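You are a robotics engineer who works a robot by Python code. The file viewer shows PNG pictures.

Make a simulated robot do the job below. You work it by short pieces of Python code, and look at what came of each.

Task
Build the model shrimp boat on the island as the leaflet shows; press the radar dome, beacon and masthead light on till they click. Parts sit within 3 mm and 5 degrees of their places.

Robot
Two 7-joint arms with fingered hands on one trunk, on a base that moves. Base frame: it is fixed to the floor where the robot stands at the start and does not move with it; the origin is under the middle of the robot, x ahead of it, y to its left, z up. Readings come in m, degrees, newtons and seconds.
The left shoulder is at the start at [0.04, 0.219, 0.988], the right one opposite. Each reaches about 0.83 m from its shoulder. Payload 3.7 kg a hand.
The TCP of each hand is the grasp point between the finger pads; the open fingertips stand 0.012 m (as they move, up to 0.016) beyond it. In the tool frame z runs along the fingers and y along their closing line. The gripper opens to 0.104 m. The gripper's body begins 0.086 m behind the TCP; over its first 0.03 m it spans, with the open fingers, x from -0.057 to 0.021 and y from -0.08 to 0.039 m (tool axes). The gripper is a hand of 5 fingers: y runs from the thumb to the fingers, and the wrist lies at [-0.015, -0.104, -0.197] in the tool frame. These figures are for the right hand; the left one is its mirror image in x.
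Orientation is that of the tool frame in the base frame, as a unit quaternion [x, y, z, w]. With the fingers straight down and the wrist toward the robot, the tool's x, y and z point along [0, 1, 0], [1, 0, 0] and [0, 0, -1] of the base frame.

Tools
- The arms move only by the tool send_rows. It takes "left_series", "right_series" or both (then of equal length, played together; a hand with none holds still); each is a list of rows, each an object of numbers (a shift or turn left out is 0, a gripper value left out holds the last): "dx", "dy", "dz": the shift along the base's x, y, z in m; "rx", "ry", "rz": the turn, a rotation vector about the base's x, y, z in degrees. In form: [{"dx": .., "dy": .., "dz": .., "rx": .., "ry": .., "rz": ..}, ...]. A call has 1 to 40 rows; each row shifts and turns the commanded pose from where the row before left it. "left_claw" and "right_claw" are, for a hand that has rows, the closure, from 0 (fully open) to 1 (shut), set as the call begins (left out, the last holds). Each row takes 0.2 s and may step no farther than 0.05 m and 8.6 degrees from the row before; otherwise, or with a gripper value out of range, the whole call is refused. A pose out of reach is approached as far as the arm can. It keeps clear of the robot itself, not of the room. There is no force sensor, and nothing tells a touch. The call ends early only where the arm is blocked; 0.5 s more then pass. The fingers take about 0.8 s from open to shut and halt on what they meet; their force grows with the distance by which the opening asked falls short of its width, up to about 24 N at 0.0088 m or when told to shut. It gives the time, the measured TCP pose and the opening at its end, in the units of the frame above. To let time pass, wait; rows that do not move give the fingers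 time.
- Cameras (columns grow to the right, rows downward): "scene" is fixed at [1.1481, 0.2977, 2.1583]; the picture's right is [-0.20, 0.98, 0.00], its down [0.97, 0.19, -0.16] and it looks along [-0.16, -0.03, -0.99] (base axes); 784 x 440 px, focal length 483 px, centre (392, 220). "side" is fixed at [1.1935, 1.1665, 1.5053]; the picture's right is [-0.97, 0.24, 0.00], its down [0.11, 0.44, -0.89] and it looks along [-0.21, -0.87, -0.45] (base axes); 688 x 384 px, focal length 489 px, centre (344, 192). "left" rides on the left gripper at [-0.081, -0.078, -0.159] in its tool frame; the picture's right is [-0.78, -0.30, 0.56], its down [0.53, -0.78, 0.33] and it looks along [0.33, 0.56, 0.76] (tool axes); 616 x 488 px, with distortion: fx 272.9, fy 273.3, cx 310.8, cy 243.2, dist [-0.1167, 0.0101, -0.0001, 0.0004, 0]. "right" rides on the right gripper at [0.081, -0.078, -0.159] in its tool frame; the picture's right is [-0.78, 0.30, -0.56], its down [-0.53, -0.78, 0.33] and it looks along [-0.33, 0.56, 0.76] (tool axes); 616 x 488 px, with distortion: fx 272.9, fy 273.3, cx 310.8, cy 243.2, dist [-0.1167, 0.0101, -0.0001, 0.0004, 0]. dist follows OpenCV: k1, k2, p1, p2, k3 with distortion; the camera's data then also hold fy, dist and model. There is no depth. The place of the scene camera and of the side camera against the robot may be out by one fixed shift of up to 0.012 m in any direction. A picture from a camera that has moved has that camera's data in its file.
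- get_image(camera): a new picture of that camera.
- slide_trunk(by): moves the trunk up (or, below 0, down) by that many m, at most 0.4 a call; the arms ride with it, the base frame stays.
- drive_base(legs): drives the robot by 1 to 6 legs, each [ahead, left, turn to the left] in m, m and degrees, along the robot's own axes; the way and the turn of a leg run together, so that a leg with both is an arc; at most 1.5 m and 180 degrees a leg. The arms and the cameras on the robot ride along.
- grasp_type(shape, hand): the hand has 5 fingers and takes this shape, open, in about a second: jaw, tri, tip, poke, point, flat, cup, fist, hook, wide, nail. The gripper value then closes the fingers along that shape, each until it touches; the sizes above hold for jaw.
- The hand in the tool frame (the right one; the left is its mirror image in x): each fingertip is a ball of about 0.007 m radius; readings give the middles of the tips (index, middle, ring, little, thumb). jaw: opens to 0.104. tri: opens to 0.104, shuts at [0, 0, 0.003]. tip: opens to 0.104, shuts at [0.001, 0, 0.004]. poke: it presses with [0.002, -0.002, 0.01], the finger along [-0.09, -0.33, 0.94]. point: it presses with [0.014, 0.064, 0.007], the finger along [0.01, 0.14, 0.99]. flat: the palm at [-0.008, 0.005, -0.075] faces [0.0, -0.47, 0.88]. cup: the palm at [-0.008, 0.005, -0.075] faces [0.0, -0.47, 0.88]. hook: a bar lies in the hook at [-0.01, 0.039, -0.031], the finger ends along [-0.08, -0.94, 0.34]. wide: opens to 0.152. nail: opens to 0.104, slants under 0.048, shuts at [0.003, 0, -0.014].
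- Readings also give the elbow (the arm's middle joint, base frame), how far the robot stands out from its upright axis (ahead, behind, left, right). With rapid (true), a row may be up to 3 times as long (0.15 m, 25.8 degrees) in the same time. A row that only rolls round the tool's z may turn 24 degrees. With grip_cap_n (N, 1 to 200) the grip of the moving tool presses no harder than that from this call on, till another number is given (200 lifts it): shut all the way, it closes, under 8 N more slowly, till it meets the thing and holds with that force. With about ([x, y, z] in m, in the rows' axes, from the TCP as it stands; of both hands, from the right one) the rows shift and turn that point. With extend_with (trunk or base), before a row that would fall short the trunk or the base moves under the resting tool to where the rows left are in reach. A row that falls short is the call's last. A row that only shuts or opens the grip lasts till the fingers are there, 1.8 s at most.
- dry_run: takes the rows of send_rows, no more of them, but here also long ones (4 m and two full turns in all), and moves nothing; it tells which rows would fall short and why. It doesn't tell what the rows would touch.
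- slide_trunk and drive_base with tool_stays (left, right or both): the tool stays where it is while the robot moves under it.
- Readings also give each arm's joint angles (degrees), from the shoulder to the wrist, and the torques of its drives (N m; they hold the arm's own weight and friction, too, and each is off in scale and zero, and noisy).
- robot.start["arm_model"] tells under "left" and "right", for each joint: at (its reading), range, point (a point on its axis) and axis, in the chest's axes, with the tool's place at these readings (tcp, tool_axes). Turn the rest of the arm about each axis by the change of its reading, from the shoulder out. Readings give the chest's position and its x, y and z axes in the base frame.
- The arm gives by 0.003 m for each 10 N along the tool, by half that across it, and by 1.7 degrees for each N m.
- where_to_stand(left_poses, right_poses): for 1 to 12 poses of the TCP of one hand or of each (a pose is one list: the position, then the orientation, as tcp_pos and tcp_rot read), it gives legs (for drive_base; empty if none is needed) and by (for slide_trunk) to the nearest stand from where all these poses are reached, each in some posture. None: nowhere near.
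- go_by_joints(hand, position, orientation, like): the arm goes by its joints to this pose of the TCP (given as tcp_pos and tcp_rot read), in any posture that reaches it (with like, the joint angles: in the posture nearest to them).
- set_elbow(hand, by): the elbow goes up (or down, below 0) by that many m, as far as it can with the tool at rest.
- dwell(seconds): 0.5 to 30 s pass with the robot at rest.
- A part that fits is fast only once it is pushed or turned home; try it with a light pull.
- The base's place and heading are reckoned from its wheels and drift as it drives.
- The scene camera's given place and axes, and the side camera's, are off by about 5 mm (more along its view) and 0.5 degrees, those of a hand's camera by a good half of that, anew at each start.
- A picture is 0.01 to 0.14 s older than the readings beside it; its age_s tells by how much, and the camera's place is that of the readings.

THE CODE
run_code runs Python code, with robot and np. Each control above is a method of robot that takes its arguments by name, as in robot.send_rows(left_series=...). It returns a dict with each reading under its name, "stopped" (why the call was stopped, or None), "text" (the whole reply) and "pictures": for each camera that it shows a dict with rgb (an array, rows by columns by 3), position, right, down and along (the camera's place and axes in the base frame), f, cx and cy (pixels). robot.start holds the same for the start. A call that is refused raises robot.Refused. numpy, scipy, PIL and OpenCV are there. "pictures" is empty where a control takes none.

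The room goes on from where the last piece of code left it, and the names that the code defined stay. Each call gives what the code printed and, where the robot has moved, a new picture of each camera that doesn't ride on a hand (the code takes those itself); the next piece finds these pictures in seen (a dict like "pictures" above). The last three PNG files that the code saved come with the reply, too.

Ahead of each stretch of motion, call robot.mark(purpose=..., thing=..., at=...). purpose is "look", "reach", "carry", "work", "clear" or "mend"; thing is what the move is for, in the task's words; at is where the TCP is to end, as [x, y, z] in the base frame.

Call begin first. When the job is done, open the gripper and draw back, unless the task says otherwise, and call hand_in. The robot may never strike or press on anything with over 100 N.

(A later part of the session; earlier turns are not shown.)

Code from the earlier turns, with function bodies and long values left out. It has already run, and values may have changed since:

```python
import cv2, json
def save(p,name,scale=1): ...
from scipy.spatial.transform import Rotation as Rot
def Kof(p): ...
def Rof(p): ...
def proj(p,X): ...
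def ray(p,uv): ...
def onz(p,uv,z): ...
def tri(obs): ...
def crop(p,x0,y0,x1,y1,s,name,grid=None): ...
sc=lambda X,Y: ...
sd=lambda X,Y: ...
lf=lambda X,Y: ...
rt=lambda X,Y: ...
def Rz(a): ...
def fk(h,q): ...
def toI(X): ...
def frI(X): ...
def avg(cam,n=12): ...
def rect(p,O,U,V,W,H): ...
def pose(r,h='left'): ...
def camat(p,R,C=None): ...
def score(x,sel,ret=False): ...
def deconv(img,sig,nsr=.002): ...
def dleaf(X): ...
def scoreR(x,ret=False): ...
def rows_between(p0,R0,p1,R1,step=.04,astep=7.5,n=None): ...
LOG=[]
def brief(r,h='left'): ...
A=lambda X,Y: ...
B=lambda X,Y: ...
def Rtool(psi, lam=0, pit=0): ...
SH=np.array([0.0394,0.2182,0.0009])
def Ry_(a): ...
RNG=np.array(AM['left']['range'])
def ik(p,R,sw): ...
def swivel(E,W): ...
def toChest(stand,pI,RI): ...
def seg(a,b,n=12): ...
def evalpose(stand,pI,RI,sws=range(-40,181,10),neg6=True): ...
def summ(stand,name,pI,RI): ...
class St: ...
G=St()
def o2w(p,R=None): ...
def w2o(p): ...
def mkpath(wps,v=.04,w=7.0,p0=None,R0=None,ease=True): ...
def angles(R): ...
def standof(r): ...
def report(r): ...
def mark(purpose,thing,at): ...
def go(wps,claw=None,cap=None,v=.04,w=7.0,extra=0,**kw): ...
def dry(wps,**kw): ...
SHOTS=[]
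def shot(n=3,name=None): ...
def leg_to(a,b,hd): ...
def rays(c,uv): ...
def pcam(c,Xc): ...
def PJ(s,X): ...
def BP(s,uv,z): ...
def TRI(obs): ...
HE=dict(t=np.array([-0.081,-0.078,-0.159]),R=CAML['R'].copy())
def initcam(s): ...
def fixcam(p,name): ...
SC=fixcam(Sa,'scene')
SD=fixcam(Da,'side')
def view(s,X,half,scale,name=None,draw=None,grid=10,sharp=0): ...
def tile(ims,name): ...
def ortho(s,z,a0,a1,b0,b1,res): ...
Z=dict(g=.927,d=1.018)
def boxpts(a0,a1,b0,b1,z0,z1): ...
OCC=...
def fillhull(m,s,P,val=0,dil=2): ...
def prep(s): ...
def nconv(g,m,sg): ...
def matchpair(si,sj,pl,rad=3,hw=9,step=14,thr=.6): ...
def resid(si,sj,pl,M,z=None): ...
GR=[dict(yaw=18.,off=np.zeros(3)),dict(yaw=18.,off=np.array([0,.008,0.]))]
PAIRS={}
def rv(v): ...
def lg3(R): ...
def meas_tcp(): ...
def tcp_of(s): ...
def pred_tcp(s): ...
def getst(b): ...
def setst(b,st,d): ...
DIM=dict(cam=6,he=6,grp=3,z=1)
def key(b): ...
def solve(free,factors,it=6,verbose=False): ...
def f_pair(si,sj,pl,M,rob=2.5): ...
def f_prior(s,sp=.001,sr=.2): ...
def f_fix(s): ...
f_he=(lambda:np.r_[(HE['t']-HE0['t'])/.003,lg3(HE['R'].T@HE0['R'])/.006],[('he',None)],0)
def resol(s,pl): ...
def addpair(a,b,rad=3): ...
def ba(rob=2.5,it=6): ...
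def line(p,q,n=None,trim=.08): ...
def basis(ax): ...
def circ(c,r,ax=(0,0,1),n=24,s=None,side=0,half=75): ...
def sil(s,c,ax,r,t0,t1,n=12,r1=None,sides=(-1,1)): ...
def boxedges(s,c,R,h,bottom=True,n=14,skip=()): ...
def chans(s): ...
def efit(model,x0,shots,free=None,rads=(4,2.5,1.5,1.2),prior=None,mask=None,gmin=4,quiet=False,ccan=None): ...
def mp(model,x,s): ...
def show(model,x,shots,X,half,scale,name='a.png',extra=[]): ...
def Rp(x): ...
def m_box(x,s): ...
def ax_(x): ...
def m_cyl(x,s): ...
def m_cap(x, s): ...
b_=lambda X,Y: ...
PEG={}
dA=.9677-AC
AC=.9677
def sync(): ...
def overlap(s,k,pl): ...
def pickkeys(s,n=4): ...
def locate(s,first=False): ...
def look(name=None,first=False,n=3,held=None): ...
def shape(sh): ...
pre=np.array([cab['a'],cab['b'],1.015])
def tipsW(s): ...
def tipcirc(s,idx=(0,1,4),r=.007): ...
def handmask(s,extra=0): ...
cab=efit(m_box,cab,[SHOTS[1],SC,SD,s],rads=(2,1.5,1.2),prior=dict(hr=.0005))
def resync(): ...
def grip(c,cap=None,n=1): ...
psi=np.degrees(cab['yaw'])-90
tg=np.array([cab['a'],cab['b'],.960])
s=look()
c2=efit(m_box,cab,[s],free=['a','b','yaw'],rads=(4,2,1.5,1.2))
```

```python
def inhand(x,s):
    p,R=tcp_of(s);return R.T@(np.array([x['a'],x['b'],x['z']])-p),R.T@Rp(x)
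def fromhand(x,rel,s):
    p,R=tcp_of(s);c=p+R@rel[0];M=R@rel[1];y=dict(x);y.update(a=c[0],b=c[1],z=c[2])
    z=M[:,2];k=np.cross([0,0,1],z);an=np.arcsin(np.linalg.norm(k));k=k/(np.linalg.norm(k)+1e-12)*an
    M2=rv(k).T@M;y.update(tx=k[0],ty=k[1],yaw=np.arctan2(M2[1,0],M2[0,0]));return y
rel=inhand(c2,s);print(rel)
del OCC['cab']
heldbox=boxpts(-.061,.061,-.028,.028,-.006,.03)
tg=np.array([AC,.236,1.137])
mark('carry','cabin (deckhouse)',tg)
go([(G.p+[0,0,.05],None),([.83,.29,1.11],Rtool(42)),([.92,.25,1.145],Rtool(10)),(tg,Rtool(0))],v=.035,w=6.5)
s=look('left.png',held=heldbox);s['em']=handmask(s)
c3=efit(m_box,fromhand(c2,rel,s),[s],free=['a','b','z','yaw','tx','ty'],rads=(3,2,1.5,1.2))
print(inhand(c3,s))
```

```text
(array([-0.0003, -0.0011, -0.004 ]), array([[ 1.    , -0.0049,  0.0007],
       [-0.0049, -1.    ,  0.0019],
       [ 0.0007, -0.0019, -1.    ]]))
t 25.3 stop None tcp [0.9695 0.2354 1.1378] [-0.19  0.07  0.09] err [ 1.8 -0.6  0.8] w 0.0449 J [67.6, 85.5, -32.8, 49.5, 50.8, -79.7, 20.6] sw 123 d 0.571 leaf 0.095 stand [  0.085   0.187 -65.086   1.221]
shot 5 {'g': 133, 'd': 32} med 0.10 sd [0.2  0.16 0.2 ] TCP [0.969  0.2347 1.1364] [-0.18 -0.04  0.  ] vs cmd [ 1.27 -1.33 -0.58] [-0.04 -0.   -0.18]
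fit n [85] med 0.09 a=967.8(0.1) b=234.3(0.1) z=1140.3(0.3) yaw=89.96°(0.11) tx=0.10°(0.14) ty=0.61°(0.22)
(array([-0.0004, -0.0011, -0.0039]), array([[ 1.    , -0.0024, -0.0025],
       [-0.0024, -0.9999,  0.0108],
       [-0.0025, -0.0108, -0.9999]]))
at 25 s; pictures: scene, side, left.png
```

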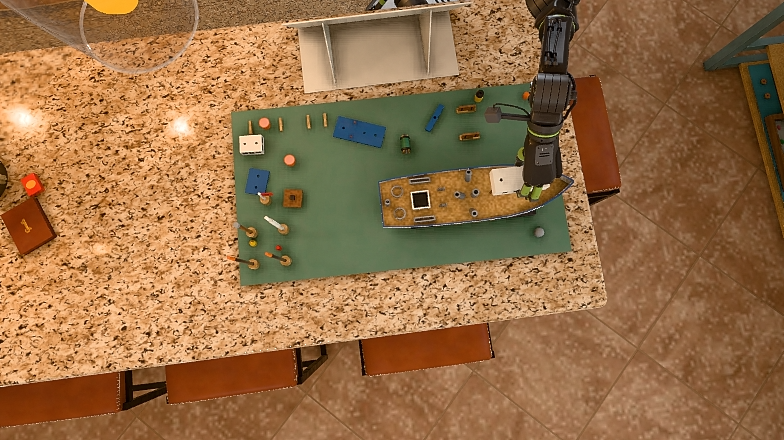

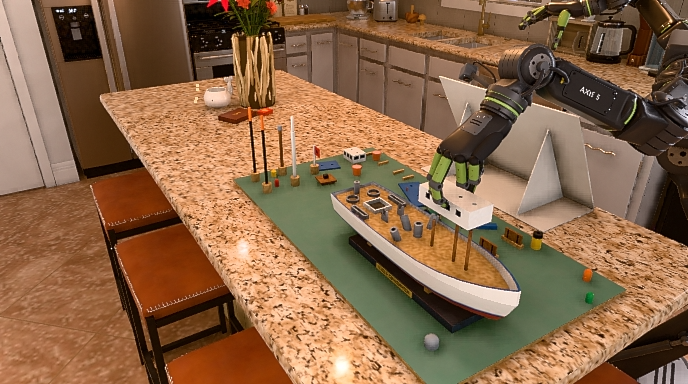

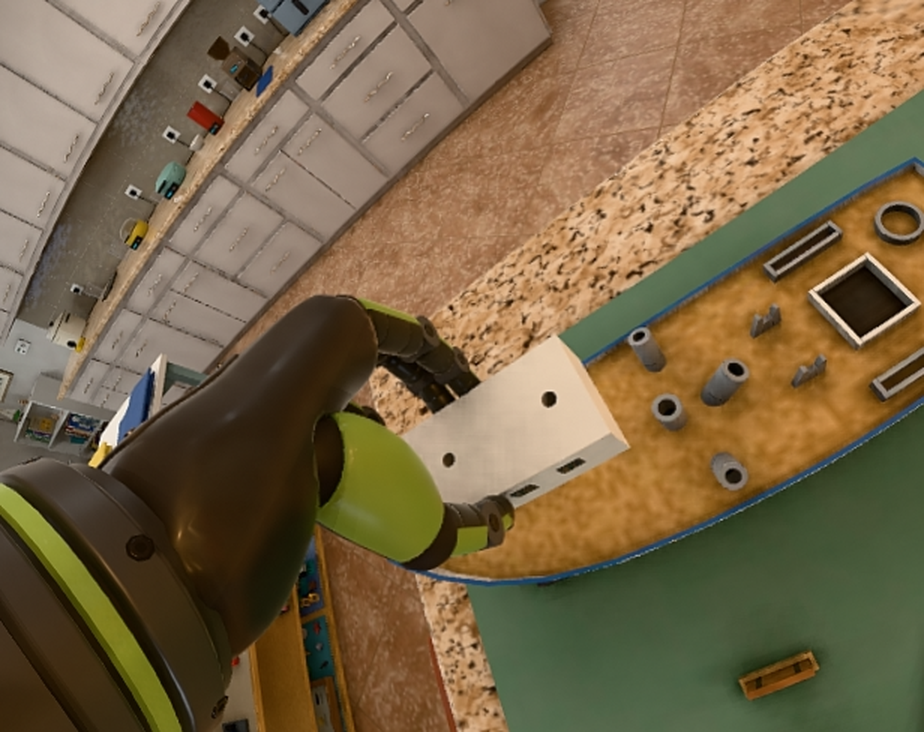

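```python
def fixed(n=4):
    out=[]
    for c,b in (('scene',SC),('side',SD)):
        p=avg(c,n);s={k:b[k] for k in('f','cx','cy','C','Rc')};s.update(rgb=p['rgb'],f32=p['f32'],id=c+'*');out.append(s)
    return out
for i in range(2):
    for (a,b,pl) in list(PAIRS):
        if pl=='g' or (a,b,'g') not in PAIRS:
            v=PAIRS.get((a,b,pl))
            if v: 
                A_,B_=(v[0],v[1]) if str(v[0]['id'])==a else (v[1],v[0]);addpair(A_,B_,2)
    for a in SHOTS[3:]: addpair(a,SD,2)
    addpair(SHOTS[5],SHOTS[4],2);addpair(SHOTS[5],SHOTS[3],2)
    ba()
for k,v in PAIRS.items(): print(k,len(v[3]),np.median(np.linalg.norm(resid(*v),axis=1)).round(2),end='; ')
# test of the lens data
import copy
_get,_set=getst,setst
INT=dict(f=272.9,fy=273.3,cx=310.8,cy=243.2,k1=-.1167)
def applyint():
    for s in SHOTS: s.update(f=INT['f'],fy=INT['fy'],cx=INT['cx'],cy=INT['cy']);s['dist']=np.array([INT['k1'],.0101,-.0001,.0004,0])
def getst(b): return dict(INT) if b[0]=='int' else _get(b)
def setst(b,st,d):
    if b[0]=='int':
        INT.update(f=st['f']+d[0]*273,fy=st['fy']+d[0]*273,cx=st['cx']+d[1]*273,cy=st['cy']+d[2]*273,k1=st['k1']+d[3]);applyint()
    else: _set(b,st,d)
DIM['int']=4
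free=[('cam',s) for s in SHOTS+[SC,SD]]+[('he',None),('z','g'),('z','d'),('grp',GR[1]),('int',None)]
sv=[getst(b) for b in free]
F=[f_pair(*v) for v in PAIRS.values()];F=[(f,b+[('int',None)],r_) for f,b,r_ in F]+[f_prior(s) for s in SHOTS]+[f_fix(SC),f_fix(SD),f_he]
cov,idx=solve(free,F,8);e=np.concatenate([np.linalg.norm(resid(*v),axis=1) for v in PAIRS.values()]);print('\n',INT,np.sqrt(np.diag(cov)[-4:])*[273,273,273,1],np.median(e),Z,HE['t'])
for b,st in zip(free,sv): setst(b,st,np.zeros(6))
```

```text
BA 920 med 0.07 p90 0.25 Z {'g': np.float64(0.92333), 'd': np.float64(1.01748)} HE [-0.0823 -0.0761 -0.1596] +- [0.001  0.001  0.0028] [ 0.0017 -0.0869 -0.0871]
BA 914 med 0.07 p90 0.25 Z {'g': np.float64(0.92336), 'd': np.float64(1.0175)} HE [-0.0824 -0.0761 -0.1596] +- [0.001  0.001  0.0028] [ 0.0043 -0.0915 -0.0873]
('scene', '1', 'g') 43 0.07; ('scene', '1', 'd') 5 0.1; ('scene', '0', 'g') 46 0.09; ('side', '1', 'g') 43 0.08; ('side', '0', 'g') 38 0.07; ('0', '1', 'g') 36 0.05; ('2', '1', 'g') 101 0.03; ('2', '1', 'd') 19 0.07; ('scene', 'side', 'g') 141 0.05; ('3', '1', 'g') 29 0.05; ('3', '1', 'd') 11 0.13; ('3', '0', 'g') 13 0.06; ('3', 'scene', 'g') 11 0.04; ('4', '3', 'g') 28 0.08; ('4', '3', 'd') 68 0.2; ('4', '1', 'g') 16 0.08; ('4', '1', 'd') 6 0.16; ('4', 'scene', 'g') 6 0.06; ('5', '1', 'g') 46 0.14; ('5', '1', 'd') 12 0.12; ('5', '0', 'g') 30 0.19; ('5', '3', 'g') 6 0.06; ('5', '3', 'd') 15 0.12; ('5', 'scene', 'g') 52 0.05; ('5', 'scene', 'd') 5 0.1; ('3', 'side', 'g') 14 0.07; ('4', 'side', 'g') 6 0.07; ('5', 'side', 'g') 51 0.06; ('5', '4', 'g') 5 0.07; ('5', '4', 'd') 12 0.14; 
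 {'f': np.float64(272.4424318017602), 'fy': np.float64(272.84243180176026), 'cx': np.float64(311.23929343412914), 'cy': np.float64(243.11842295193355), 'k1': np.float64(-0.11650468450934538)} [0.3403 0.6081 0.4734 0.0001] 0.06770835390230831 {'g': np.float64(0.9234858874473373), 'd': np.float64(1.0175536901318911)} [-0.0822 -0.0758 -0.1595]
at 25 s; pictures: none, as the robot has not moved
```

```python
s=SHOTS[5];resync()
for k in (3,4): SHOTS[k]['em']=handmask(SHOTS[k])
for n in PEG:
    PEG[n]=efit(m_cyl,dict(PEG[n],H=PEG[n]['z']-Z['d']),[SHOTS[1],SHOTS[3],SHOTS[4],SC,SD],free=['a','b','z','r'],rads=(2.5,1.5,1.2))
    efit(m_cyl,dict(PEG[n],tx=0,ty=0),[SHOTS[1],SHOTS[3],SHOTS[4],SC,SD],free=['a','b','z','r','tx','ty'],rads=(1.2,))
cab=efit(m_box,cab,[SHOTS[1],SC,SD,SHOTS[3]],rads=(2,1.5,1.2),prior=dict(hr=.0005))
c2=efit(m_box,cab,[SHOTS[4]],free=['a','b','yaw'],rads=(3,2,1.5,1.2));rel=inhand(c2,SHOTS[4])
fs=fixed()
x0=fromhand(c2,rel,s);print({k:round(x0[k],4) for k in('a','b','z','yaw','tx','ty')})
c3=efit(m_box,x0,[s],free=['a','b','z','yaw','tx','ty'],rads=(2,1.5,1.2))
c4=efit(m_box,x0,[s]+fs,free=['a','b','z','yaw','tx','ty'],rads=(1.5,1.2))
show(m_box,c4,[s]+fs,[AC,.236,1.12],55,4.4,extra=[np.vstack([circ([p['a'],p['b'],p['z']],.0028)[0] for p in PEG.values()])])
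```

```text
fit n [42, 34, 12, 48, 48] med 0.10 a=969.5(0.1) b=278.9(0.1) z=1095.6(0.1) r=2.8(0.0)
fit n [40, 34, 12, 48, 48] med 0.10 a=969.7(0.3) b=279.0(0.2) z=1095.7(0.1) r=2.8(0.0) tx=-0.07°(0.19) ty=0.17°(0.30)
fit n [47, 33, 11, 48, 47] med 0.11 a=969.3(0.1) b=248.9(0.1) z=1095.1(0.1) r=2.9(0.0)
fit n [47, 33, 11, 48, 47] med 0.12 a=968.8(0.3) b=248.8(0.2) z=1095.0(0.1) r=2.9(0.0) tx=0.09°(0.17) ty=-0.52°(0.33)
fit n [48, 23, 0, 48, 48] med 0.13 a=969.4(0.1) b=192.8(0.1) z=1072.9(0.2) r=2.9(0.1)
fit n [48, 23, 0, 48, 48] med 0.11 a=969.2(0.3) b=193.0(0.1) z=1072.8(0.2) r=2.9(0.1) tx=-0.31°(0.17) ty=-0.27°(0.45)
fit n [126, 144, 139, 118] med 0.11 a=793.0(0.1) b=302.7(0.1) z=964.3(0.1) yaw=147.58°(0.07) L=118.2(0.1) W=52.0(0.1) H=31.8(0.3) h1=43.0(0.1) h2=12.9(0.1) h3=-43.2(0.1) hr=3.2(0.0)
fit n [86] med 0.12 a=792.5(0.0) b=302.2(0.1) yaw=147.98°(0.10)
{'a': np.float64(0.9685), 'b': np.float64(0.2345), 'z': np.float64(1.1402), 'yaw': np.float64(1.5737), 'tx': np.float64(-0.0008), 'ty': np.float64(0.0023)}
fit n [85] med 0.09 a=968.4(0.1) b=234.4(0.1) z=1140.0(0.3) yaw=90.02°(0.11) tx=0.13°(0.14) ty=0.62°(0.22)
fit n [86, 99, 135] med 0.11 a=968.2(0.1) b=234.3(0.0) z=1140.7(0.1) yaw=90.05°(0.10) tx=0.41°(0.11) ty=0.46°(0.20)
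crop 5 u=X/4.4+270.5 v=Y/4.4+248.5 (484, 484)
crop scene* u=X/4.4+462.5 v=Y/4.4+123.5 (484, 484)
crop side* u=X/4.4+398.5 v=Y/4.4+148.5 (484, 484)
at 25 s; pictures: a.png
```

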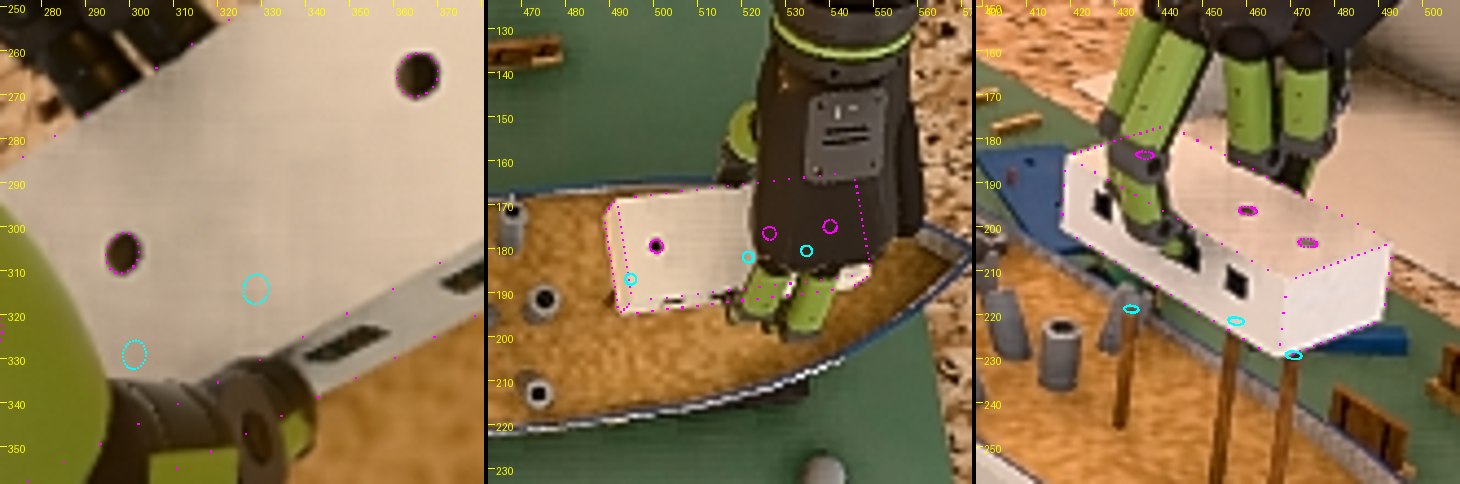

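```python
dA=.9694-AC
for k in OCC:
    if k not in('leaf','poles'): OCC[k]=OCC[k]+[dA,0,0]
AC=.9694;ZM=.9325
relc=inhand(c4,s);relc=((relc[0]+inhand(c3,s)[0])/2,relc[1])
def partpt(rel,loc,p=None,R=None):
    p=G.p if p is None else p;R=G.R if R is None else R
    return p+R@(rel[0]+rel[1]@np.array(loc,float))
def aim(rel,loc,X,R=None):
    R=G.R if R is None else R
    return np.array(X,float)-R@(rel[0]+rel[1]@np.array(loc,float))
R1=Rz(90).as_matrix()@relc[1].T;R1=Rot.from_matrix(np.array([R1,G.R])).mean().as_matrix()
tg=aim(relc,[.028,0,-.032],[AC,.2639,1.0985],R1)
mark('carry','cabin (deckhouse)',tg-[0,0,.07])
go([(tg,R1)],v=.006)
s=look(held=heldbox);s['em']=handmask(s)
c5=efit(m_box,fromhand(c2,relc,s),[s]+fixed(),free=['a','b','z','yaw','tx','ty'],rads=(1.5,1.2))
print(partpt(relc,[.028,0,-.032]),partpt(inhand(c5,s),[.028,0,-.032]))
```

```text
t 26.1 stop None tcp [0.9694 0.2362 1.1271] [-0.14  0.07  0.09] err [-1.3 -0.3  0.5] w 0.0449 J [64.5, 86.8, -34.0, 50.1, 53.9, -77.4, 22.1] sw 119 d 0.570 leaf 0.100 stand [  0.085   0.187 -65.104   1.22 ]
shot 6 {'g': 224, 'd': 87} med 0.07 sd [0.1  0.08 0.11] TCP [0.9704 0.2372 1.1269] [-0.05  0.05  0.2 ] vs cmd [-0.37  0.79  0.29] [0.26 0.04 0.17]
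fit n [87, 100, 141] med 0.12 a=969.1(0.1) b=236.5(0.1) z=1131.0(0.1) yaw=90.10°(0.10) tx=0.45°(0.12) ty=0.37°(0.20)
[0.9689 0.2648 1.0989] [0.9689 0.2647 1.0992]
at 26 s; pictures: scene, side
```

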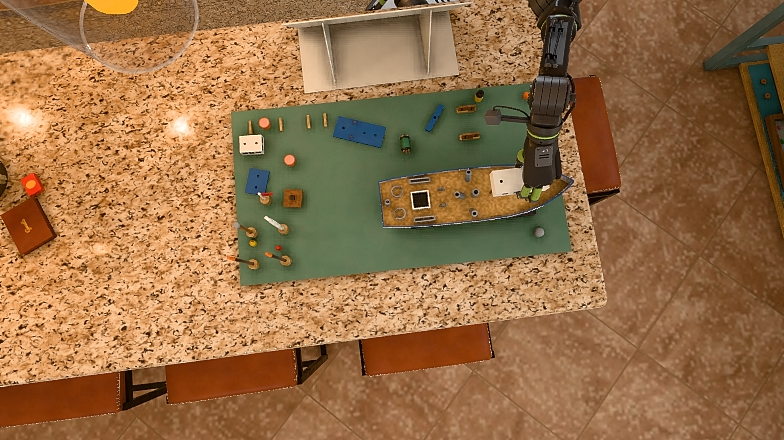

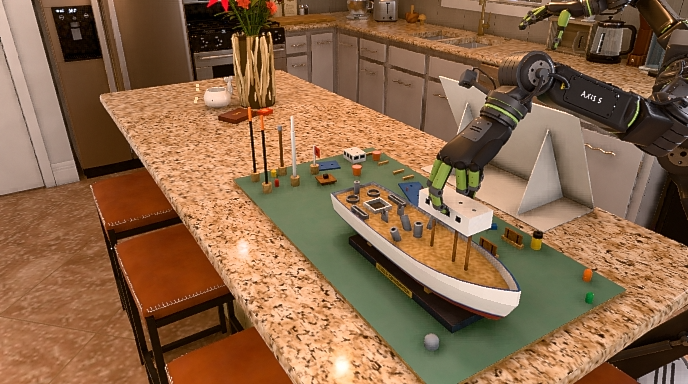

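```python
t1=aim(relc,[.028,0,-.032],[AC,.2639,1.0972]);t2=t1-[0,0,.008]
go([(t1,None),(t2,None)],v=.002,w=7)
s=look(held=heldbox);s['em']=handmask(s)
c5=efit(m_box,fromhand(c2,relc,s),[s]+fixed(),free=['a','b','z','yaw','tx','ty'],rads=(4,2,1.5,1.2))
print(partpt(relc,[.028,0,-.032]),partpt(inhand(c5,s),[.028,0,-.032]),G.last['left_joint torques'],LOG[-2]['left_joint torques'])
```

```text
t 27.5 stop None tcp [0.9711 0.2351 1.1181] [-0.11  0.07  0.09] err [ 0.2 -1.2  0.9] w 0.045 J [62.0, 87.6, -35.2, 50.6, 56.4, -75.3, 23.5] sw 115 d 0.569 leaf 0.103 stand [  0.085   0.187 -65.075   1.22 ]
shot 7 {'g': 231, 'd': 91} med 0.06 sd [0.09 0.08 0.11] TCP [0.9711 0.236  1.1174] [-0.08  0.02  0.2 ] vs cmd [ 0.28 -0.33  0.22] [-0.03  0.   -0.03]
fit n [86, 99, 141] med 0.12 a=969.8(0.1) b=235.3(0.0) z=1121.5(0.1) yaw=90.02°(0.10) tx=0.73°(0.11) ty=0.20°(0.21)
[0.9697 0.2636 1.0894] [0.9697 0.2637 1.0899] [5.85, 9.13, 4.42, 3.17, -0.28, 0.87, 0.0] [6.43, 8.13, 4.56, 3.57, -0.42, 0.77, 0.02]
at 27 s; pictures: scene, side
```

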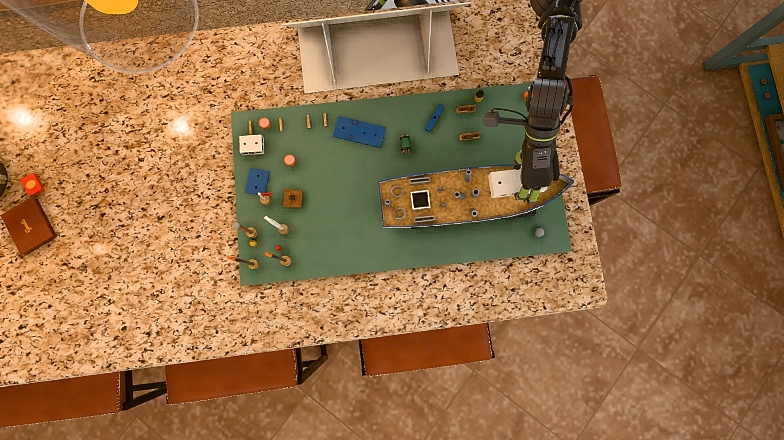

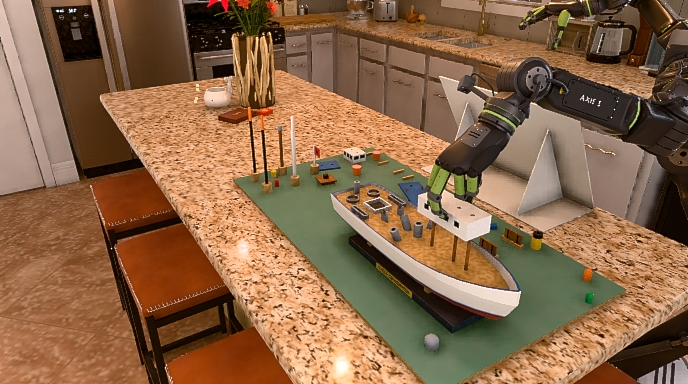

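```python
t2=aim(relc,[.028,0,-.032],[AC,.2639,1.062])
go([(t2,None)],v=.005)
s=look(held=heldbox);s['em']=handmask(s)
c5=efit(m_box,fromhand(c2,relc,s),[s]+fixed(),free=['a','b','z','yaw','tx','ty'],rads=(4,2,1.5,1.2))
d=partpt(inhand(c5,s),[-.043,0,-.032]);print(partpt(relc,[-.043,0,-.032]),d)
if d[2]<1.066:
    go([(aim(relc,[.028,0,-.032],[AC,.2639,1.032]),None)],v=.008)
    s=look(held=heldbox);s['em']=handmask(s);fs=fixed()
    c5=efit(m_box,fromhand(c2,relc,s),[s]+fs,free=['a','b','z','yaw','tx','ty'],rads=(4,2,1.5,1.2))
    show(m_box,c5,[s,fs[1]],[AC,.236,1.07],75,4.4)
```

```text
t 29.2 stop None tcp [0.9692 0.2354 1.0892] [-0.1   0.07  0.09] err [-1.7 -0.9 -0.8] w 0.0449 J [55.3, 90.8, -40.2, 52.9, 64.3, -68.8, 27.8] sw 104 d 0.564 leaf 0.113 stand [  0.085   0.187 -65.063   1.221]
shot 8 {'g': 225, 'd': 81} med 0.08 sd [0.08 0.07 0.1 ] TCP [0.9703 0.236  1.0892] [-0.04  0.03  0.21] vs cmd [-0.51 -0.35 -0.87] [ 0.01 -0.01  0.04]
fit n [87, 101, 139] med 0.11 a=969.1(0.1) b=235.6(0.0) z=1093.1(0.1) yaw=89.70°(0.09) tx=0.92°(0.11) ty=0.28°(0.17)
[0.9691 0.1926 1.0606] [0.9687 0.1931 1.0604]
t 30.4 stop None tcp [0.9703 0.2359 1.0598] [-0.09  0.07  0.09] err [-0.6 -0.4 -0.2] w 0.0449 J [51.0, 92.4, -45.1, 54.1, 69.6, -62.7, 30.8] sw 95 d 0.561 leaf 0.118 stand [  0.086   0.187 -65.054   1.22 ]
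shot 9 {'g': 294, 'd': 140} med 0.08 sd [0.05 0.05 0.07] TCP [0.9705 0.2359 1.061 ] [-0.06 -0.04  0.2 ] vs cmd [-0.34 -0.36  0.97] [-0.07  0.01 -0.02]
fit n [80, 101, 132] med 0.12 a=969.2(0.1) b=235.6(0.1) z=1064.8(0.1) yaw=89.57°(0.10) tx=1.54°(0.12) ty=0.09°(0.22)
crop 9 u=X/4.4+231.5 v=Y/4.4+220.5 (660, 660)
crop side* u=X/4.4+374.5 v=Y/4.4+155.5 (660, 660)
at 30 s; pictures: scene, side, a.png
```

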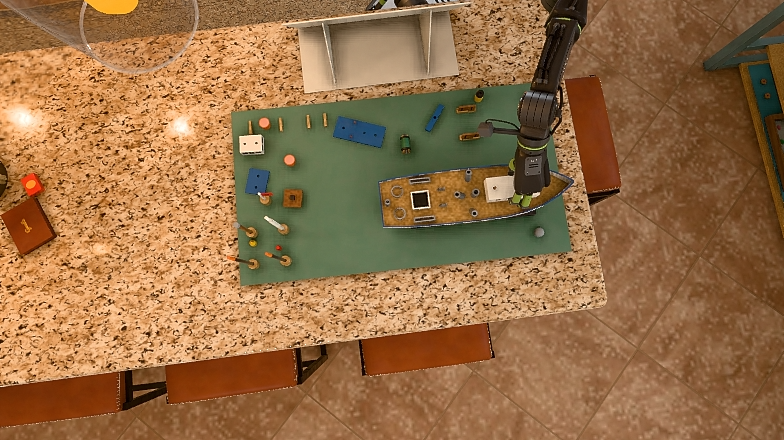

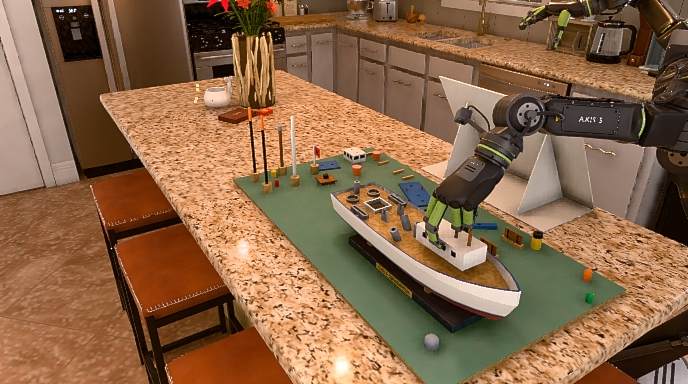

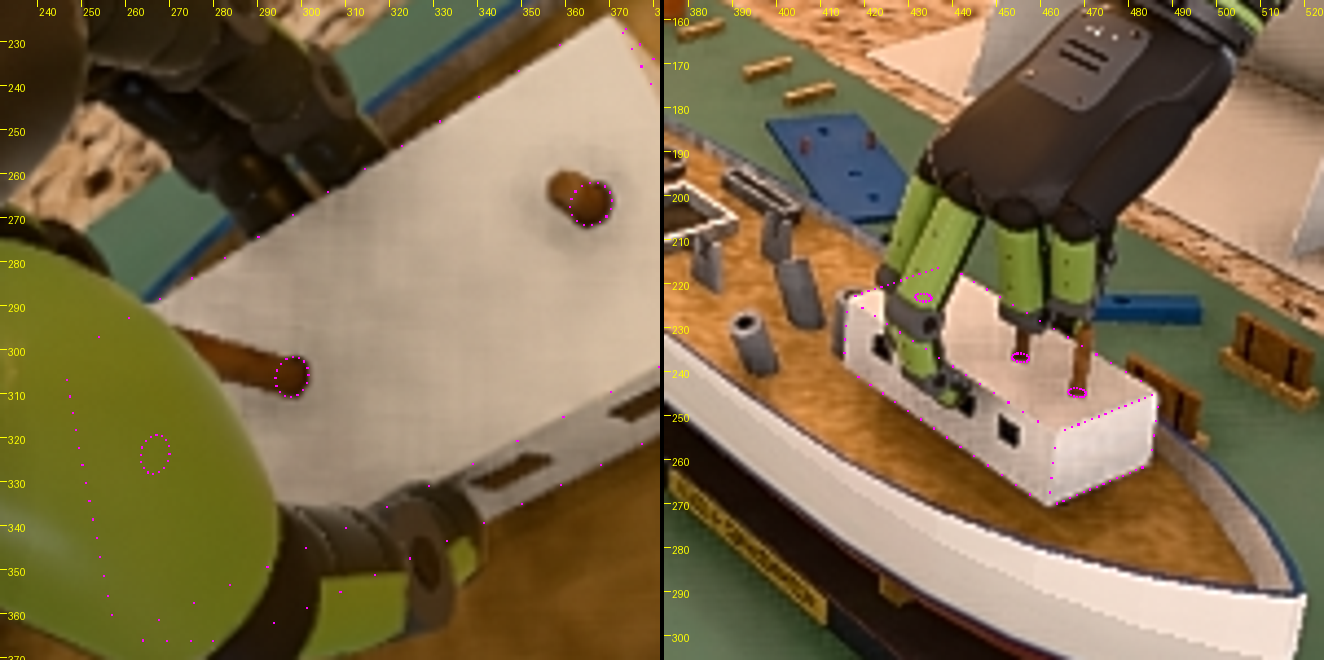

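```python
mark('clear','cabin (deckhouse)',G.p)
grip(.36)
OCC['cab']=boxpts(AC-.027,AC+.027,.176,.296,1.0175,1.056)
s=look();s['em']=handmask(s);fs=fixed()
c6=efit(m_box,dict(c5,z=1.0495,tx=0,ty=0),[s]+fs,free=['a','b','z','yaw','tx','ty'],rads=(4,2,1.5,1.2))
S0=SHOTS[0]
X1,e1=TRI([(SC,sc(534,232)-.5),(SD,sd(708,419)-.5),(S0,lf(518,402))]);X3,e3=TRI([(SC,sc(661,261)-.5),(SD,sd(729,471)-.5),(S0,lf(391,484))]);print(X1,e1,X3,e3)
m0=np.ones((488,616),np.uint8);fillhull(m0,S0,OCC['leaf']);S0['em']=m0
roof=dict(a=(X1[0]+X3[0])/2,b=(X1[1]+X3[1])/2,z=.938,yaw=np.arctan2(*(X3-X1)[1::-1]),L=.128,W=.058,H=.005,h1=.043,h2=.013,h3=-.043,hr=.0035)
roof=efit(m_box,roof,[S0,SC,SD],rads=(2.5,1.5,1.2),prior=dict(hr=.0004,h1=.0002,h2=.0002,h3=.0002,H=.002))
tile([view(fs[1],[AC,.236,1.05],45,4.6,draw=[mp(m_box,c6,fs[1])])]+[view(k,[roof['a'],roof['b'],.935],h,z_,draw=[mp(m_box,roof,k)]) for k,h,z_ in((S0,46,6),(SD,26,10))],'a.png')
```

```text
t 31.7 stop None tcp [0.9707 0.2358 1.0594] [-0.08  0.07  0.09] err [ 0.2 -0.1 -1.6] w 0.0682 J [51.0, 92.3, -45.0, 53.8, 69.6, -62.7, 30.5] sw 95 d 0.562 leaf 0.118 stand [  0.086   0.187 -65.05    1.22 ]
tips [[-0.009, 0.0399, 0.0041], [0.0092, 0.0413, 0.0046], [0.0247, -0.0055, -0.0566], [0.0368, -0.0073, -0.0643], [0.0, -0.0413, 0.0026]]
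shot 10 {'g': 351, 'd': 220} med 0.06 sd [0.04 0.04 0.05] TCP [0.971  0.2358 1.0606] [-0.09 -0.01  0.19] vs cmd [ 0.45 -0.18 -0.39] [ 0.03  0.01 -0.03]
fit n [89, 103, 135] med 0.13 a=969.6(0.1) b=236.2(0.0) z=1049.4(0.1) yaw=89.88°(0.11) tx=0.10°(0.12) ty=0.07°(0.23)
[ 0.7334 -0.1438  0.9394] [[1.2, -1.8], [-3.5, -1.0], [0.2, 1.3]] [ 0.7664 -0.0666  0.9372] [[0.0, -0.0], [-0.1, -0.0], [0.0, 0.0]]
fit n [118, 132, 132] med 0.11 a=751.9(0.1) b=-106.5(0.1) z=937.4(0.1) yaw=69.78°(0.15) L=130.5(0.2) W=57.7(0.3) H=5.5(0.4) h1=43.0(0.2) h2=12.9(0.2) h3=-43.2(0.2) hr=3.6(0.1)
crop side* u=X/4.6+403.5 v=Y/4.6+195.5 (413, 413)
crop 0 u=X/6+403.5 v=Y/6+101.5 (552, 552)
crop side u=X/10+389.5 v=Y/10+166.5 (520, 520)
at 32 s; pictures: scene, side, a.png
```

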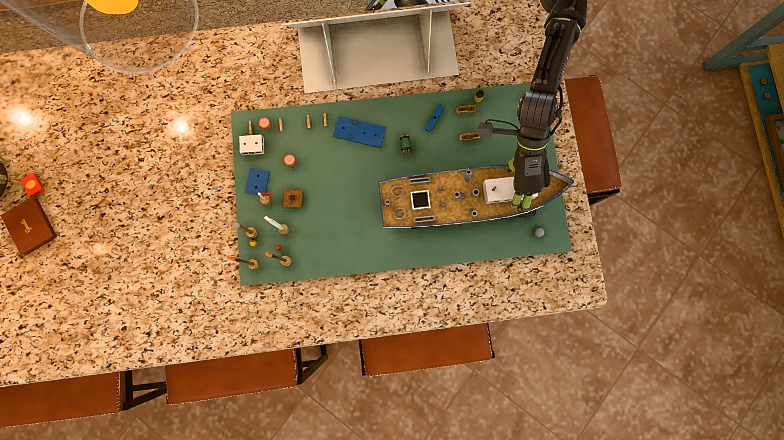

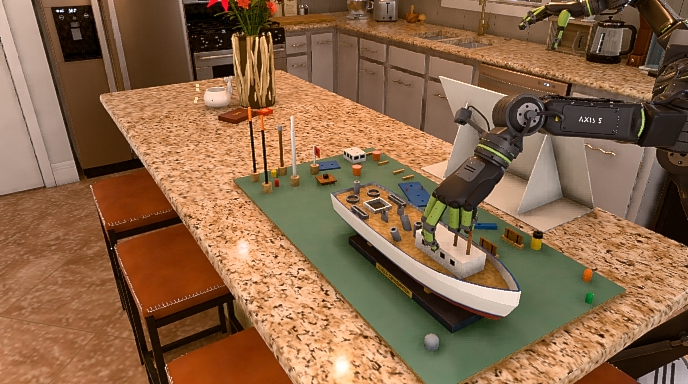

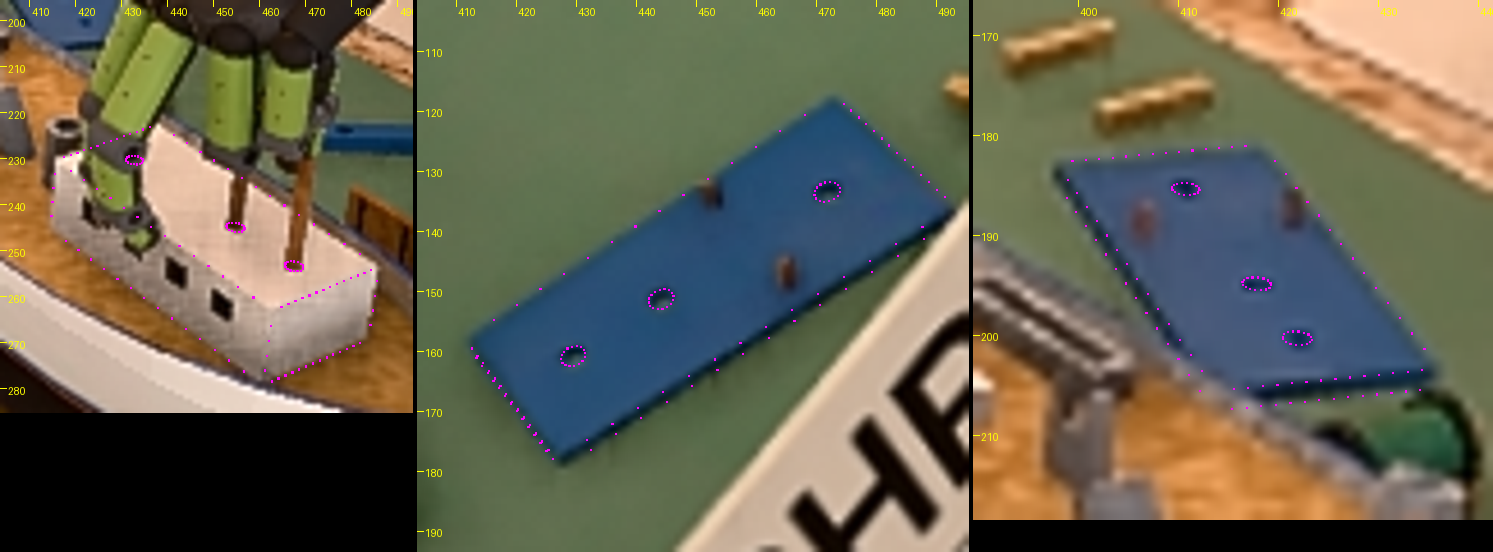

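```python
tile([view(SC,(380,45),(105,48),5,grid=20),view(SD,(450,95),(30,35),6)],'a.png')
def jac(q):
    p,R,pts,axs=fk('left',q);return np.vstack([np.cross(axs,p-pts).T,axs.T]),p,R,pts
def track(q,pp,rr,stand,Wt=None,k0=0,qref=None,sub=4):
    q=np.array(q,float);out=[];Wi=np.ones(7) if Wt is None else 1/np.array(Wt)
    for i in range(1,len(pp)):
        for t in np.arange(1,sub+1)/sub:
            p=pp[i-1]+(pp[i]-pp[i-1])*t;R=rv(lg3(rr[i]@rr[i-1].T)*t)@rr[i-1];pc,Rc_=toChest(stand,p,R)
            for it in range(2):
                J,p1,R1,pts=jac(q);e=np.r_[pc-p1,lg3(Rc_@R1.T)];Jp=(J*Wi).T@np.linalg.inv((J*Wi)@J.T+1e-6*np.eye(6))
                dq=np.degrees(Jp@e)
                if k0 and it==0: dq+=(np.eye(7)-Jp@J)@(k0*(qref-q))
                q=q+dq
        out.append(q.copy())
    return np.array(out)
stand=standof(G.last)
Q=[np.array(r_['left_joint angles']) for r_ in LOG]
for i in range(3,len(LOG)-1):
    a,b=Q[i],Q[i+1]
    if np.abs(a-b).max()<2: continue
    pa_,Ra_,pts,_=fk('left',a);pb_,Rb_,pts2,_=fk('left',b);n=10
    pp=np.array([pa_+(pb_-pa_)*t for t in np.linspace(0,1,n)]);rr=np.array([rv(lg3(Rb_@Ra_.T)*t)@Ra_ for t in np.linspace(0,1,n)])
    q=track(a,pp,rr,(0,0,0,0))[-1];_,_,p3,_=fk('left',q)
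    print(i,'from %.0f to %.0f min-norm %.0f'%(swivel(pts[3],pts[5]),swivel(pts2[3],pts2[5]),swivel(p3[3],p3[5])),np.round(b),np.round(q))
```

```text
crop scene u=X/5+274.5 v=Y/5+-0.5 (1050, 465)
crop side u=X/6+419.5 v=Y/6+59.5 (360, 420)
4 from 104 to 75 min-norm 82 [ 61. 112. -74. 101.  64. -92. 116.] [ 76. 111. -83. 101.  59. -98. 113.]
5 from 75 to 68 min-norm 69 [ 59. 109. -81.  99.  63. -85. 121.] [ 59. 109. -82.  99.  62. -85. 121.]
7 from 68 to 123 min-norm 121 [ 68.  86. -33.  50.  51. -80.  21.] [ 75.  86. -42.  49.  53. -79.  21.]
8 from 123 to 119 min-norm 119 [ 64.  87. -34.  50.  54. -77.  22.] [ 65.  87. -34.  50.  54. -77.  22.]
9 from 119 to 115 min-norm 115 [ 62.  88. -35.  51.  56. -75.  24.] [ 62.  88. -35.  51.  56. -75.  24.]
10 from 115 to 104 min-norm 104 [ 55.  91. -40.  53.  64. -69.  28.] [ 56.  91. -41.  53.  64. -69.  28.]
11 from 104 to 95 min-norm 95 [ 51.  92. -45.  54.  70. -63.  31.] [ 51.  92. -45.  54.  70. -63.  31.]
at 32 s; pictures: a.png
```

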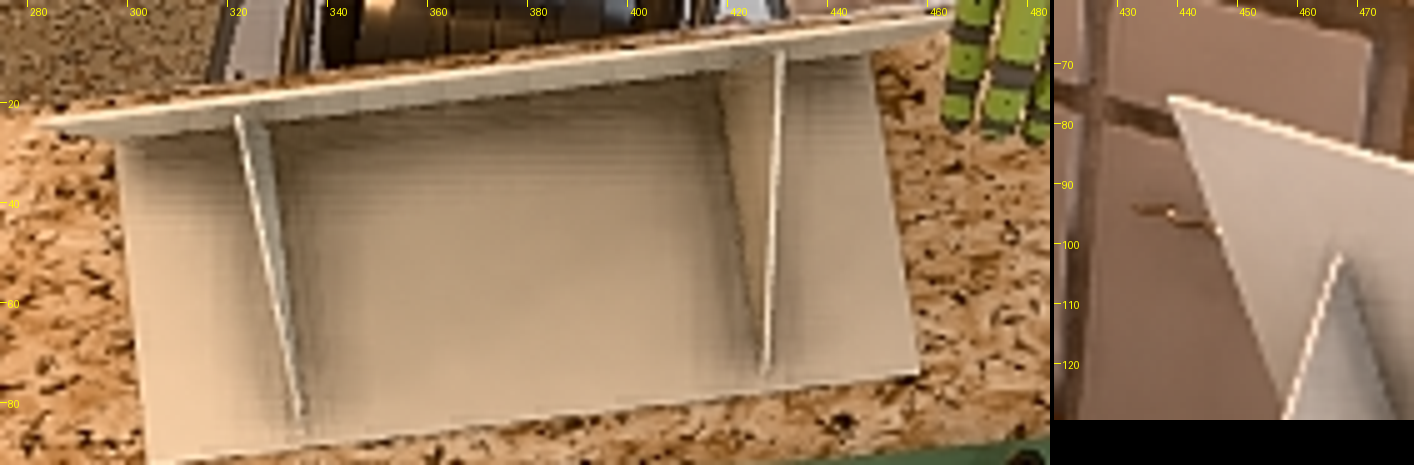

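```python
LF={}
for n,o in dict(TR=[(SC,(281.5,24)),(SD,(438.4,75.6))],TL=[(SD,sd(1297,167)-.5),(S0,lf(115,955))],BL=[(SD,sd(1346,497)-.5),(S0,lf(608,1260))],At=[(SC,(322,22.5)),(SD,(467,101.7))],Ab=[(SC,(335,82.5)),(SD,sd(808,385)-.5)],Bt=[(SC,(430.3,9.5)),(SD,sd(1182,213)-.5)],Bb=[(SC,(427.5,74)),(SD,sd(1074,518)-.5)]).items():
    LF[n],e=TRI(o);print(n,LF[n],e)
print(BP(SC,[(380,12.2),(450,3)],1.188))
LO=LF['TL'];LU=LF['TR']-LO;LV=LF['BL']-LO
def dseg(X,a,b):
    t=np.clip((X-a)@(b-a)/((b-a)@(b-a)),0,1);return np.linalg.norm(X-a-t[:,None]*(b-a),axis=1)
def dleafW(X):
    X=np.atleast_2d(X);Y=X-LO;u=np.clip(Y@LU/(LU@LU),0,1);v=np.clip(Y@LV/(LV@LV),0,1)
    return np.minimum(np.linalg.norm(Y-u[:,None]*LU-v[:,None]*LV,axis=1),np.minimum(dseg(X,LF['At'],LF['Ab']),dseg(X,LF['Bt'],LF['Bb'])))
def dleaf(X): return dleafW(toI(X))
def clear(q,stand):
    p,R,pts,_=fk('left',q);Rc=Rz(stand[2]).as_matrix();o=np.array([stand[0],stand[1],stand[3]]);w=lambda x:Rc@x+o
    E,W,Sx,P=w(pts[3]),w(pts[5]),w(SH),w(p);Rw=Rc@R;cam=P+Rw@HE['t'];palm=P+Rw@[.015,-.01,-.085]
    return np.array([dleafW(seg(Sx,E,20)).min()-.055,dleafW(seg(E,W,30)).min()-.045,dleafW(seg(W,palm)).min()-.045,dleafW(cam).min()-.03]),swivel(pts[3],pts[5]),np.linalg.norm(pts[5]-SH),E
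def sim(wps,stand=None,q0=None,p0=None,R0=None,every=2,quiet=False,**kw):
    stand=stand or standof(G.last);rows,pp,rr=mkpath(wps,p0=p0,R0=R0,**kw);Qs=track(G.last['left_joint angles'] if q0 is None else q0,pp,rr,stand)
    cs=[clear(q,stand) for q in Qs];m=np.minimum(Qs-RNG[:,0],RNG[:,1]-Qs)
    if not quiet:
        for i in sorted(set(range(every-1,len(Qs),every))|{len(Qs)-1}): print(i,np.round(pp[i+1],3),np.round(Qs[i]),'cl',np.round(cs[i][0],3),'sw %.0f d %.3f'%cs[i][1:3])
    print('rows',len(rows),'min clear',np.round(np.min([c[0] for c in cs],0),3),'min margin',np.round(m.min(0)),'max d %.3f'%max(c[2] for c in cs),'end q',np.round(Qs[-1]),'sw %.0f'%cs[-1][1])
    return Qs[-1],pp[-1],rr[-1]
pr_=np.array([roof['a'],roof['b'],.942]);psr=np.degrees(roof['yaw'])-90
for st_ in [stand,(.086,.12,-65,1.22),(.086,.05,-65,1.22)]:
    print(st_)
    for x in evalpose(st_,pr_,Rtool(psr),range(0,150,15)):
        sols=ik(*toChest(st_,pr_,Rtool(psr)),x[0])[0];q=[s_[1] for s_ in sols if s_[1][5]<0]
        print(x[0],np.round(clear(x[3],st_)[0],3),[np.round(a) for a in q])
```

```text
TR [ 0.5836 -0.2424  1.1887] [[-0.2, 0.3], [0.4, -0.1]]
TL [0.576  0.1765 1.1897] [[-0.6, -0.1], [-0.1, 0.3]]
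BL [0.4253 0.173  0.9296] [[-0.2, -0.0], [-0.0, 0.1]]
At [ 0.5534 -0.1589  1.1321] [[0.1, -0.1], [-0.2, 0.1]]
Ab [ 0.6067 -0.1582  0.9276] [[-0.4, 0.7], [0.8, -0.2]]
Bt [0.5489 0.0922 1.1314] [[0.0, -0.0], [-0.0, 0.0]]
Bb [0.6074 0.0953 0.9294] [[0.5, -0.8], [-0.8, 0.3]]
[[ 0.5786 -0.0269  1.188 ]
 [ 0.5739  0.1277  1.188 ]]
(np.float64(0.08563180484040499), np.float64(0.186545724115142), -65.04976913243036, np.float64(1.2204))
0 [ 0.127 -0.004  0.048  0.058] [array([124.,  21., 166.,  86.,  89., -12., 107.]), array([-56., 159., -14.,  86.,  89., -12., 107.])]
15 [0.109 0.004 0.048 0.058] [array([125.,  31., 177.,  86.,  81., -22., 104.]), array([-55., 149.,  -3.,  86.,  81., -22., 104.])]
30 [0.085 0.01  0.048 0.058] [array([ 124.,   41., -171.,   86.,   75.,  -32.,   99.]), array([-56., 139.,   9.,  86.,  75., -32.,  99.])]
45 [0.057 0.014 0.048 0.058] [array([ 121.,   50., -157.,   86.,   69.,  -43.,   94.]), array([-59., 130.,  23.,  86.,  69., -43.,  94.])]
60 [0.027 0.014 0.048 0.058] [array([ 112.,   59., -138.,   86.,   62.,  -52.,   88.]), array([-68., 121.,  42.,  86.,  62., -52.,  88.])]
75 [0.005 0.008 0.048 0.058] [array([  95.,   64., -112.,   86.,   55.,  -61.,   81.]), array([-85., 116.,  68.,  86.,  55., -61.,  81.])]
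90 [0.002 0.005 0.048 0.058] [array([ 72.,  65., -80.,  86.,  47., -69.,  74.]), array([-108.,  115.,  100.,   86.,   47.,  -69.,   74.])]
105 [0.003 0.017 0.048 0.058] [array([ 52.,  61., -51.,  86.,  39., -77.,  66.]), array([-128.,  119.,  129.,   86.,   39.,  -77.,   66.])]
120 [-0.004  0.014  0.048  0.058] [array([ 40.,  54., -29.,  86.,  30., -83.,  57.]), array([-140.,  126.,  151.,   86.,   30.,  -83.,   57.])]
135 [-0.019 -0.01   0.048  0.058] [array([ 35.,  45., -14.,  86.,  20., -87.,  47.]), array([-145.,  135.,  166.,   86.,   20.,  -87.,   47.])]
(0.086, 0.12, -65, 1.22)
0 [0.135 0.002 0.048 0.058] [array([130.,  26., 160.,  97.,  44., -11., 147.]), array([-50., 154., -20.,  97.,  44., -11., 147.])]
15 [0.118 0.009 0.048 0.058] [array([133.,  36., 169.,  97.,  60., -20., 120.]), array([-47., 144., -11.,  97.,  60., -20., 120.])]
30 [0.096 0.014 0.048 0.058] [array([135.,  47., 178.,  97.,  63., -31., 107.]), array([-45., 133.,  -2.,  97.,  63., -31., 107.])]
45 [0.066 0.017 0.048 0.058] [array([ 133.,   58., -170.,   97.,   61.,  -41.,   98.]), array([-47., 122.,  10.,  97.,  61., -41.,  98.])]
60 [0.031 0.016 0.048 0.058] [array([ 126.,   68., -153.,   97.,   57.,  -51.,   89.]), array([-54., 112.,  27.,  97.,  57., -51.,  89.])]
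75 [-0.     0.008  0.048  0.058] [array([ 102.,   76., -120.,   97.,   52.,  -60.,   81.]), array([-78., 104.,  60.,  97.,  52., -60.,  81.])]
90 [-0.008  0.002  0.048  0.058] [array([ 57.,  76., -65.,  97.,  46., -69.,  73.]), array([-123.,  104.,  115.,   97.,   46.,  -69.,   73.])]
105 [-0.01   0.015  0.048  0.058] [array([ 30.,  69., -29.,  97.,  39., -77.,  64.]), array([-150.,  111.,  151.,   97.,   39.,  -77.,   64.])]
120 [-0.021  0.007  0.048  0.058] [array([ 22.,  59., -11.,  97.,  31., -84.,  54.]), array([-158.,  121.,  169.,   97.,   31.,  -84.,   54.])]
135 [-0.039 -0.02   0.048  0.058] [array([ 20.,  48.,   1.,  97.,  23., -89.,  44.]), array([-160.,  132., -179.,   97.,   23.,  -89.,   44.])]
(0.086, 0.05, -65, 1.22)
0 [0.138 0.006 0.048 0.058] [array([136.,  31., 152., 105.,  10., -14., 174.]), array([-44., 149., -28., 105.,  10., -14., 174.])]
15 [0.125 0.011 0.048 0.058] [array([142.,  41., 158., 105.,  39., -20., 134.]), array([-38., 139., -22., 105.,  39., -20., 134.])]
30 [0.104 0.015 0.048 0.058] [array([147.,  52., 164., 105.,  50., -29., 113.]), array([-33., 128., -16., 105.,  50., -29., 113.])]
45 [0.075 0.015 0.048 0.058] [array([152.,  63., 170., 105.,  53., -38.,  99.]), array([-28., 117., -10., 105.,  53., -38.,  99.])]
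60 [0.037 0.012 0.048 0.058] [array([156.,  75., 175., 105.,  53., -48.,  88.]), array([-24., 105.,  -5., 105.,  53., -48.,  88.])]
75 [-0.003 -0.002  0.048  0.058] [array([ 155.,   86., -174.,  105.,   50.,  -58.,   79.]), array([-25.,  94.,   6., 105.,  50., -58.,  79.])]
90 [-0.016 -0.013  0.048  0.058] [array([ -8.,  82.,  -1., 105.,  46., -67.,  69.]), array([172.,  98., 179., 105.,  46., -67.,  69.])]
105 [-0.023  0.001  0.048  0.058] [array([ -6.,  71.,   6., 105.,  40., -76.,  60.]), array([ 174.,  109., -174.,  105.,   40.,  -76.,   60.])]
120 [-0.038 -0.007  0.048  0.058] [array([ -1.,  60.,  12., 105.,  34., -83.,  50.]), array([ 179.,  120., -168.,  105.,   34.,  -83.,   50.])]
135 [-0.053 -0.037  0.048  0.058] [array([  4.,  49.,  18., 105.,  26., -89.,  39.]), array([-176.,  131., -162.,  105.,   26.,  -89.,   39.])]
at 32 s; pictures: none, as the robot has not moved
```

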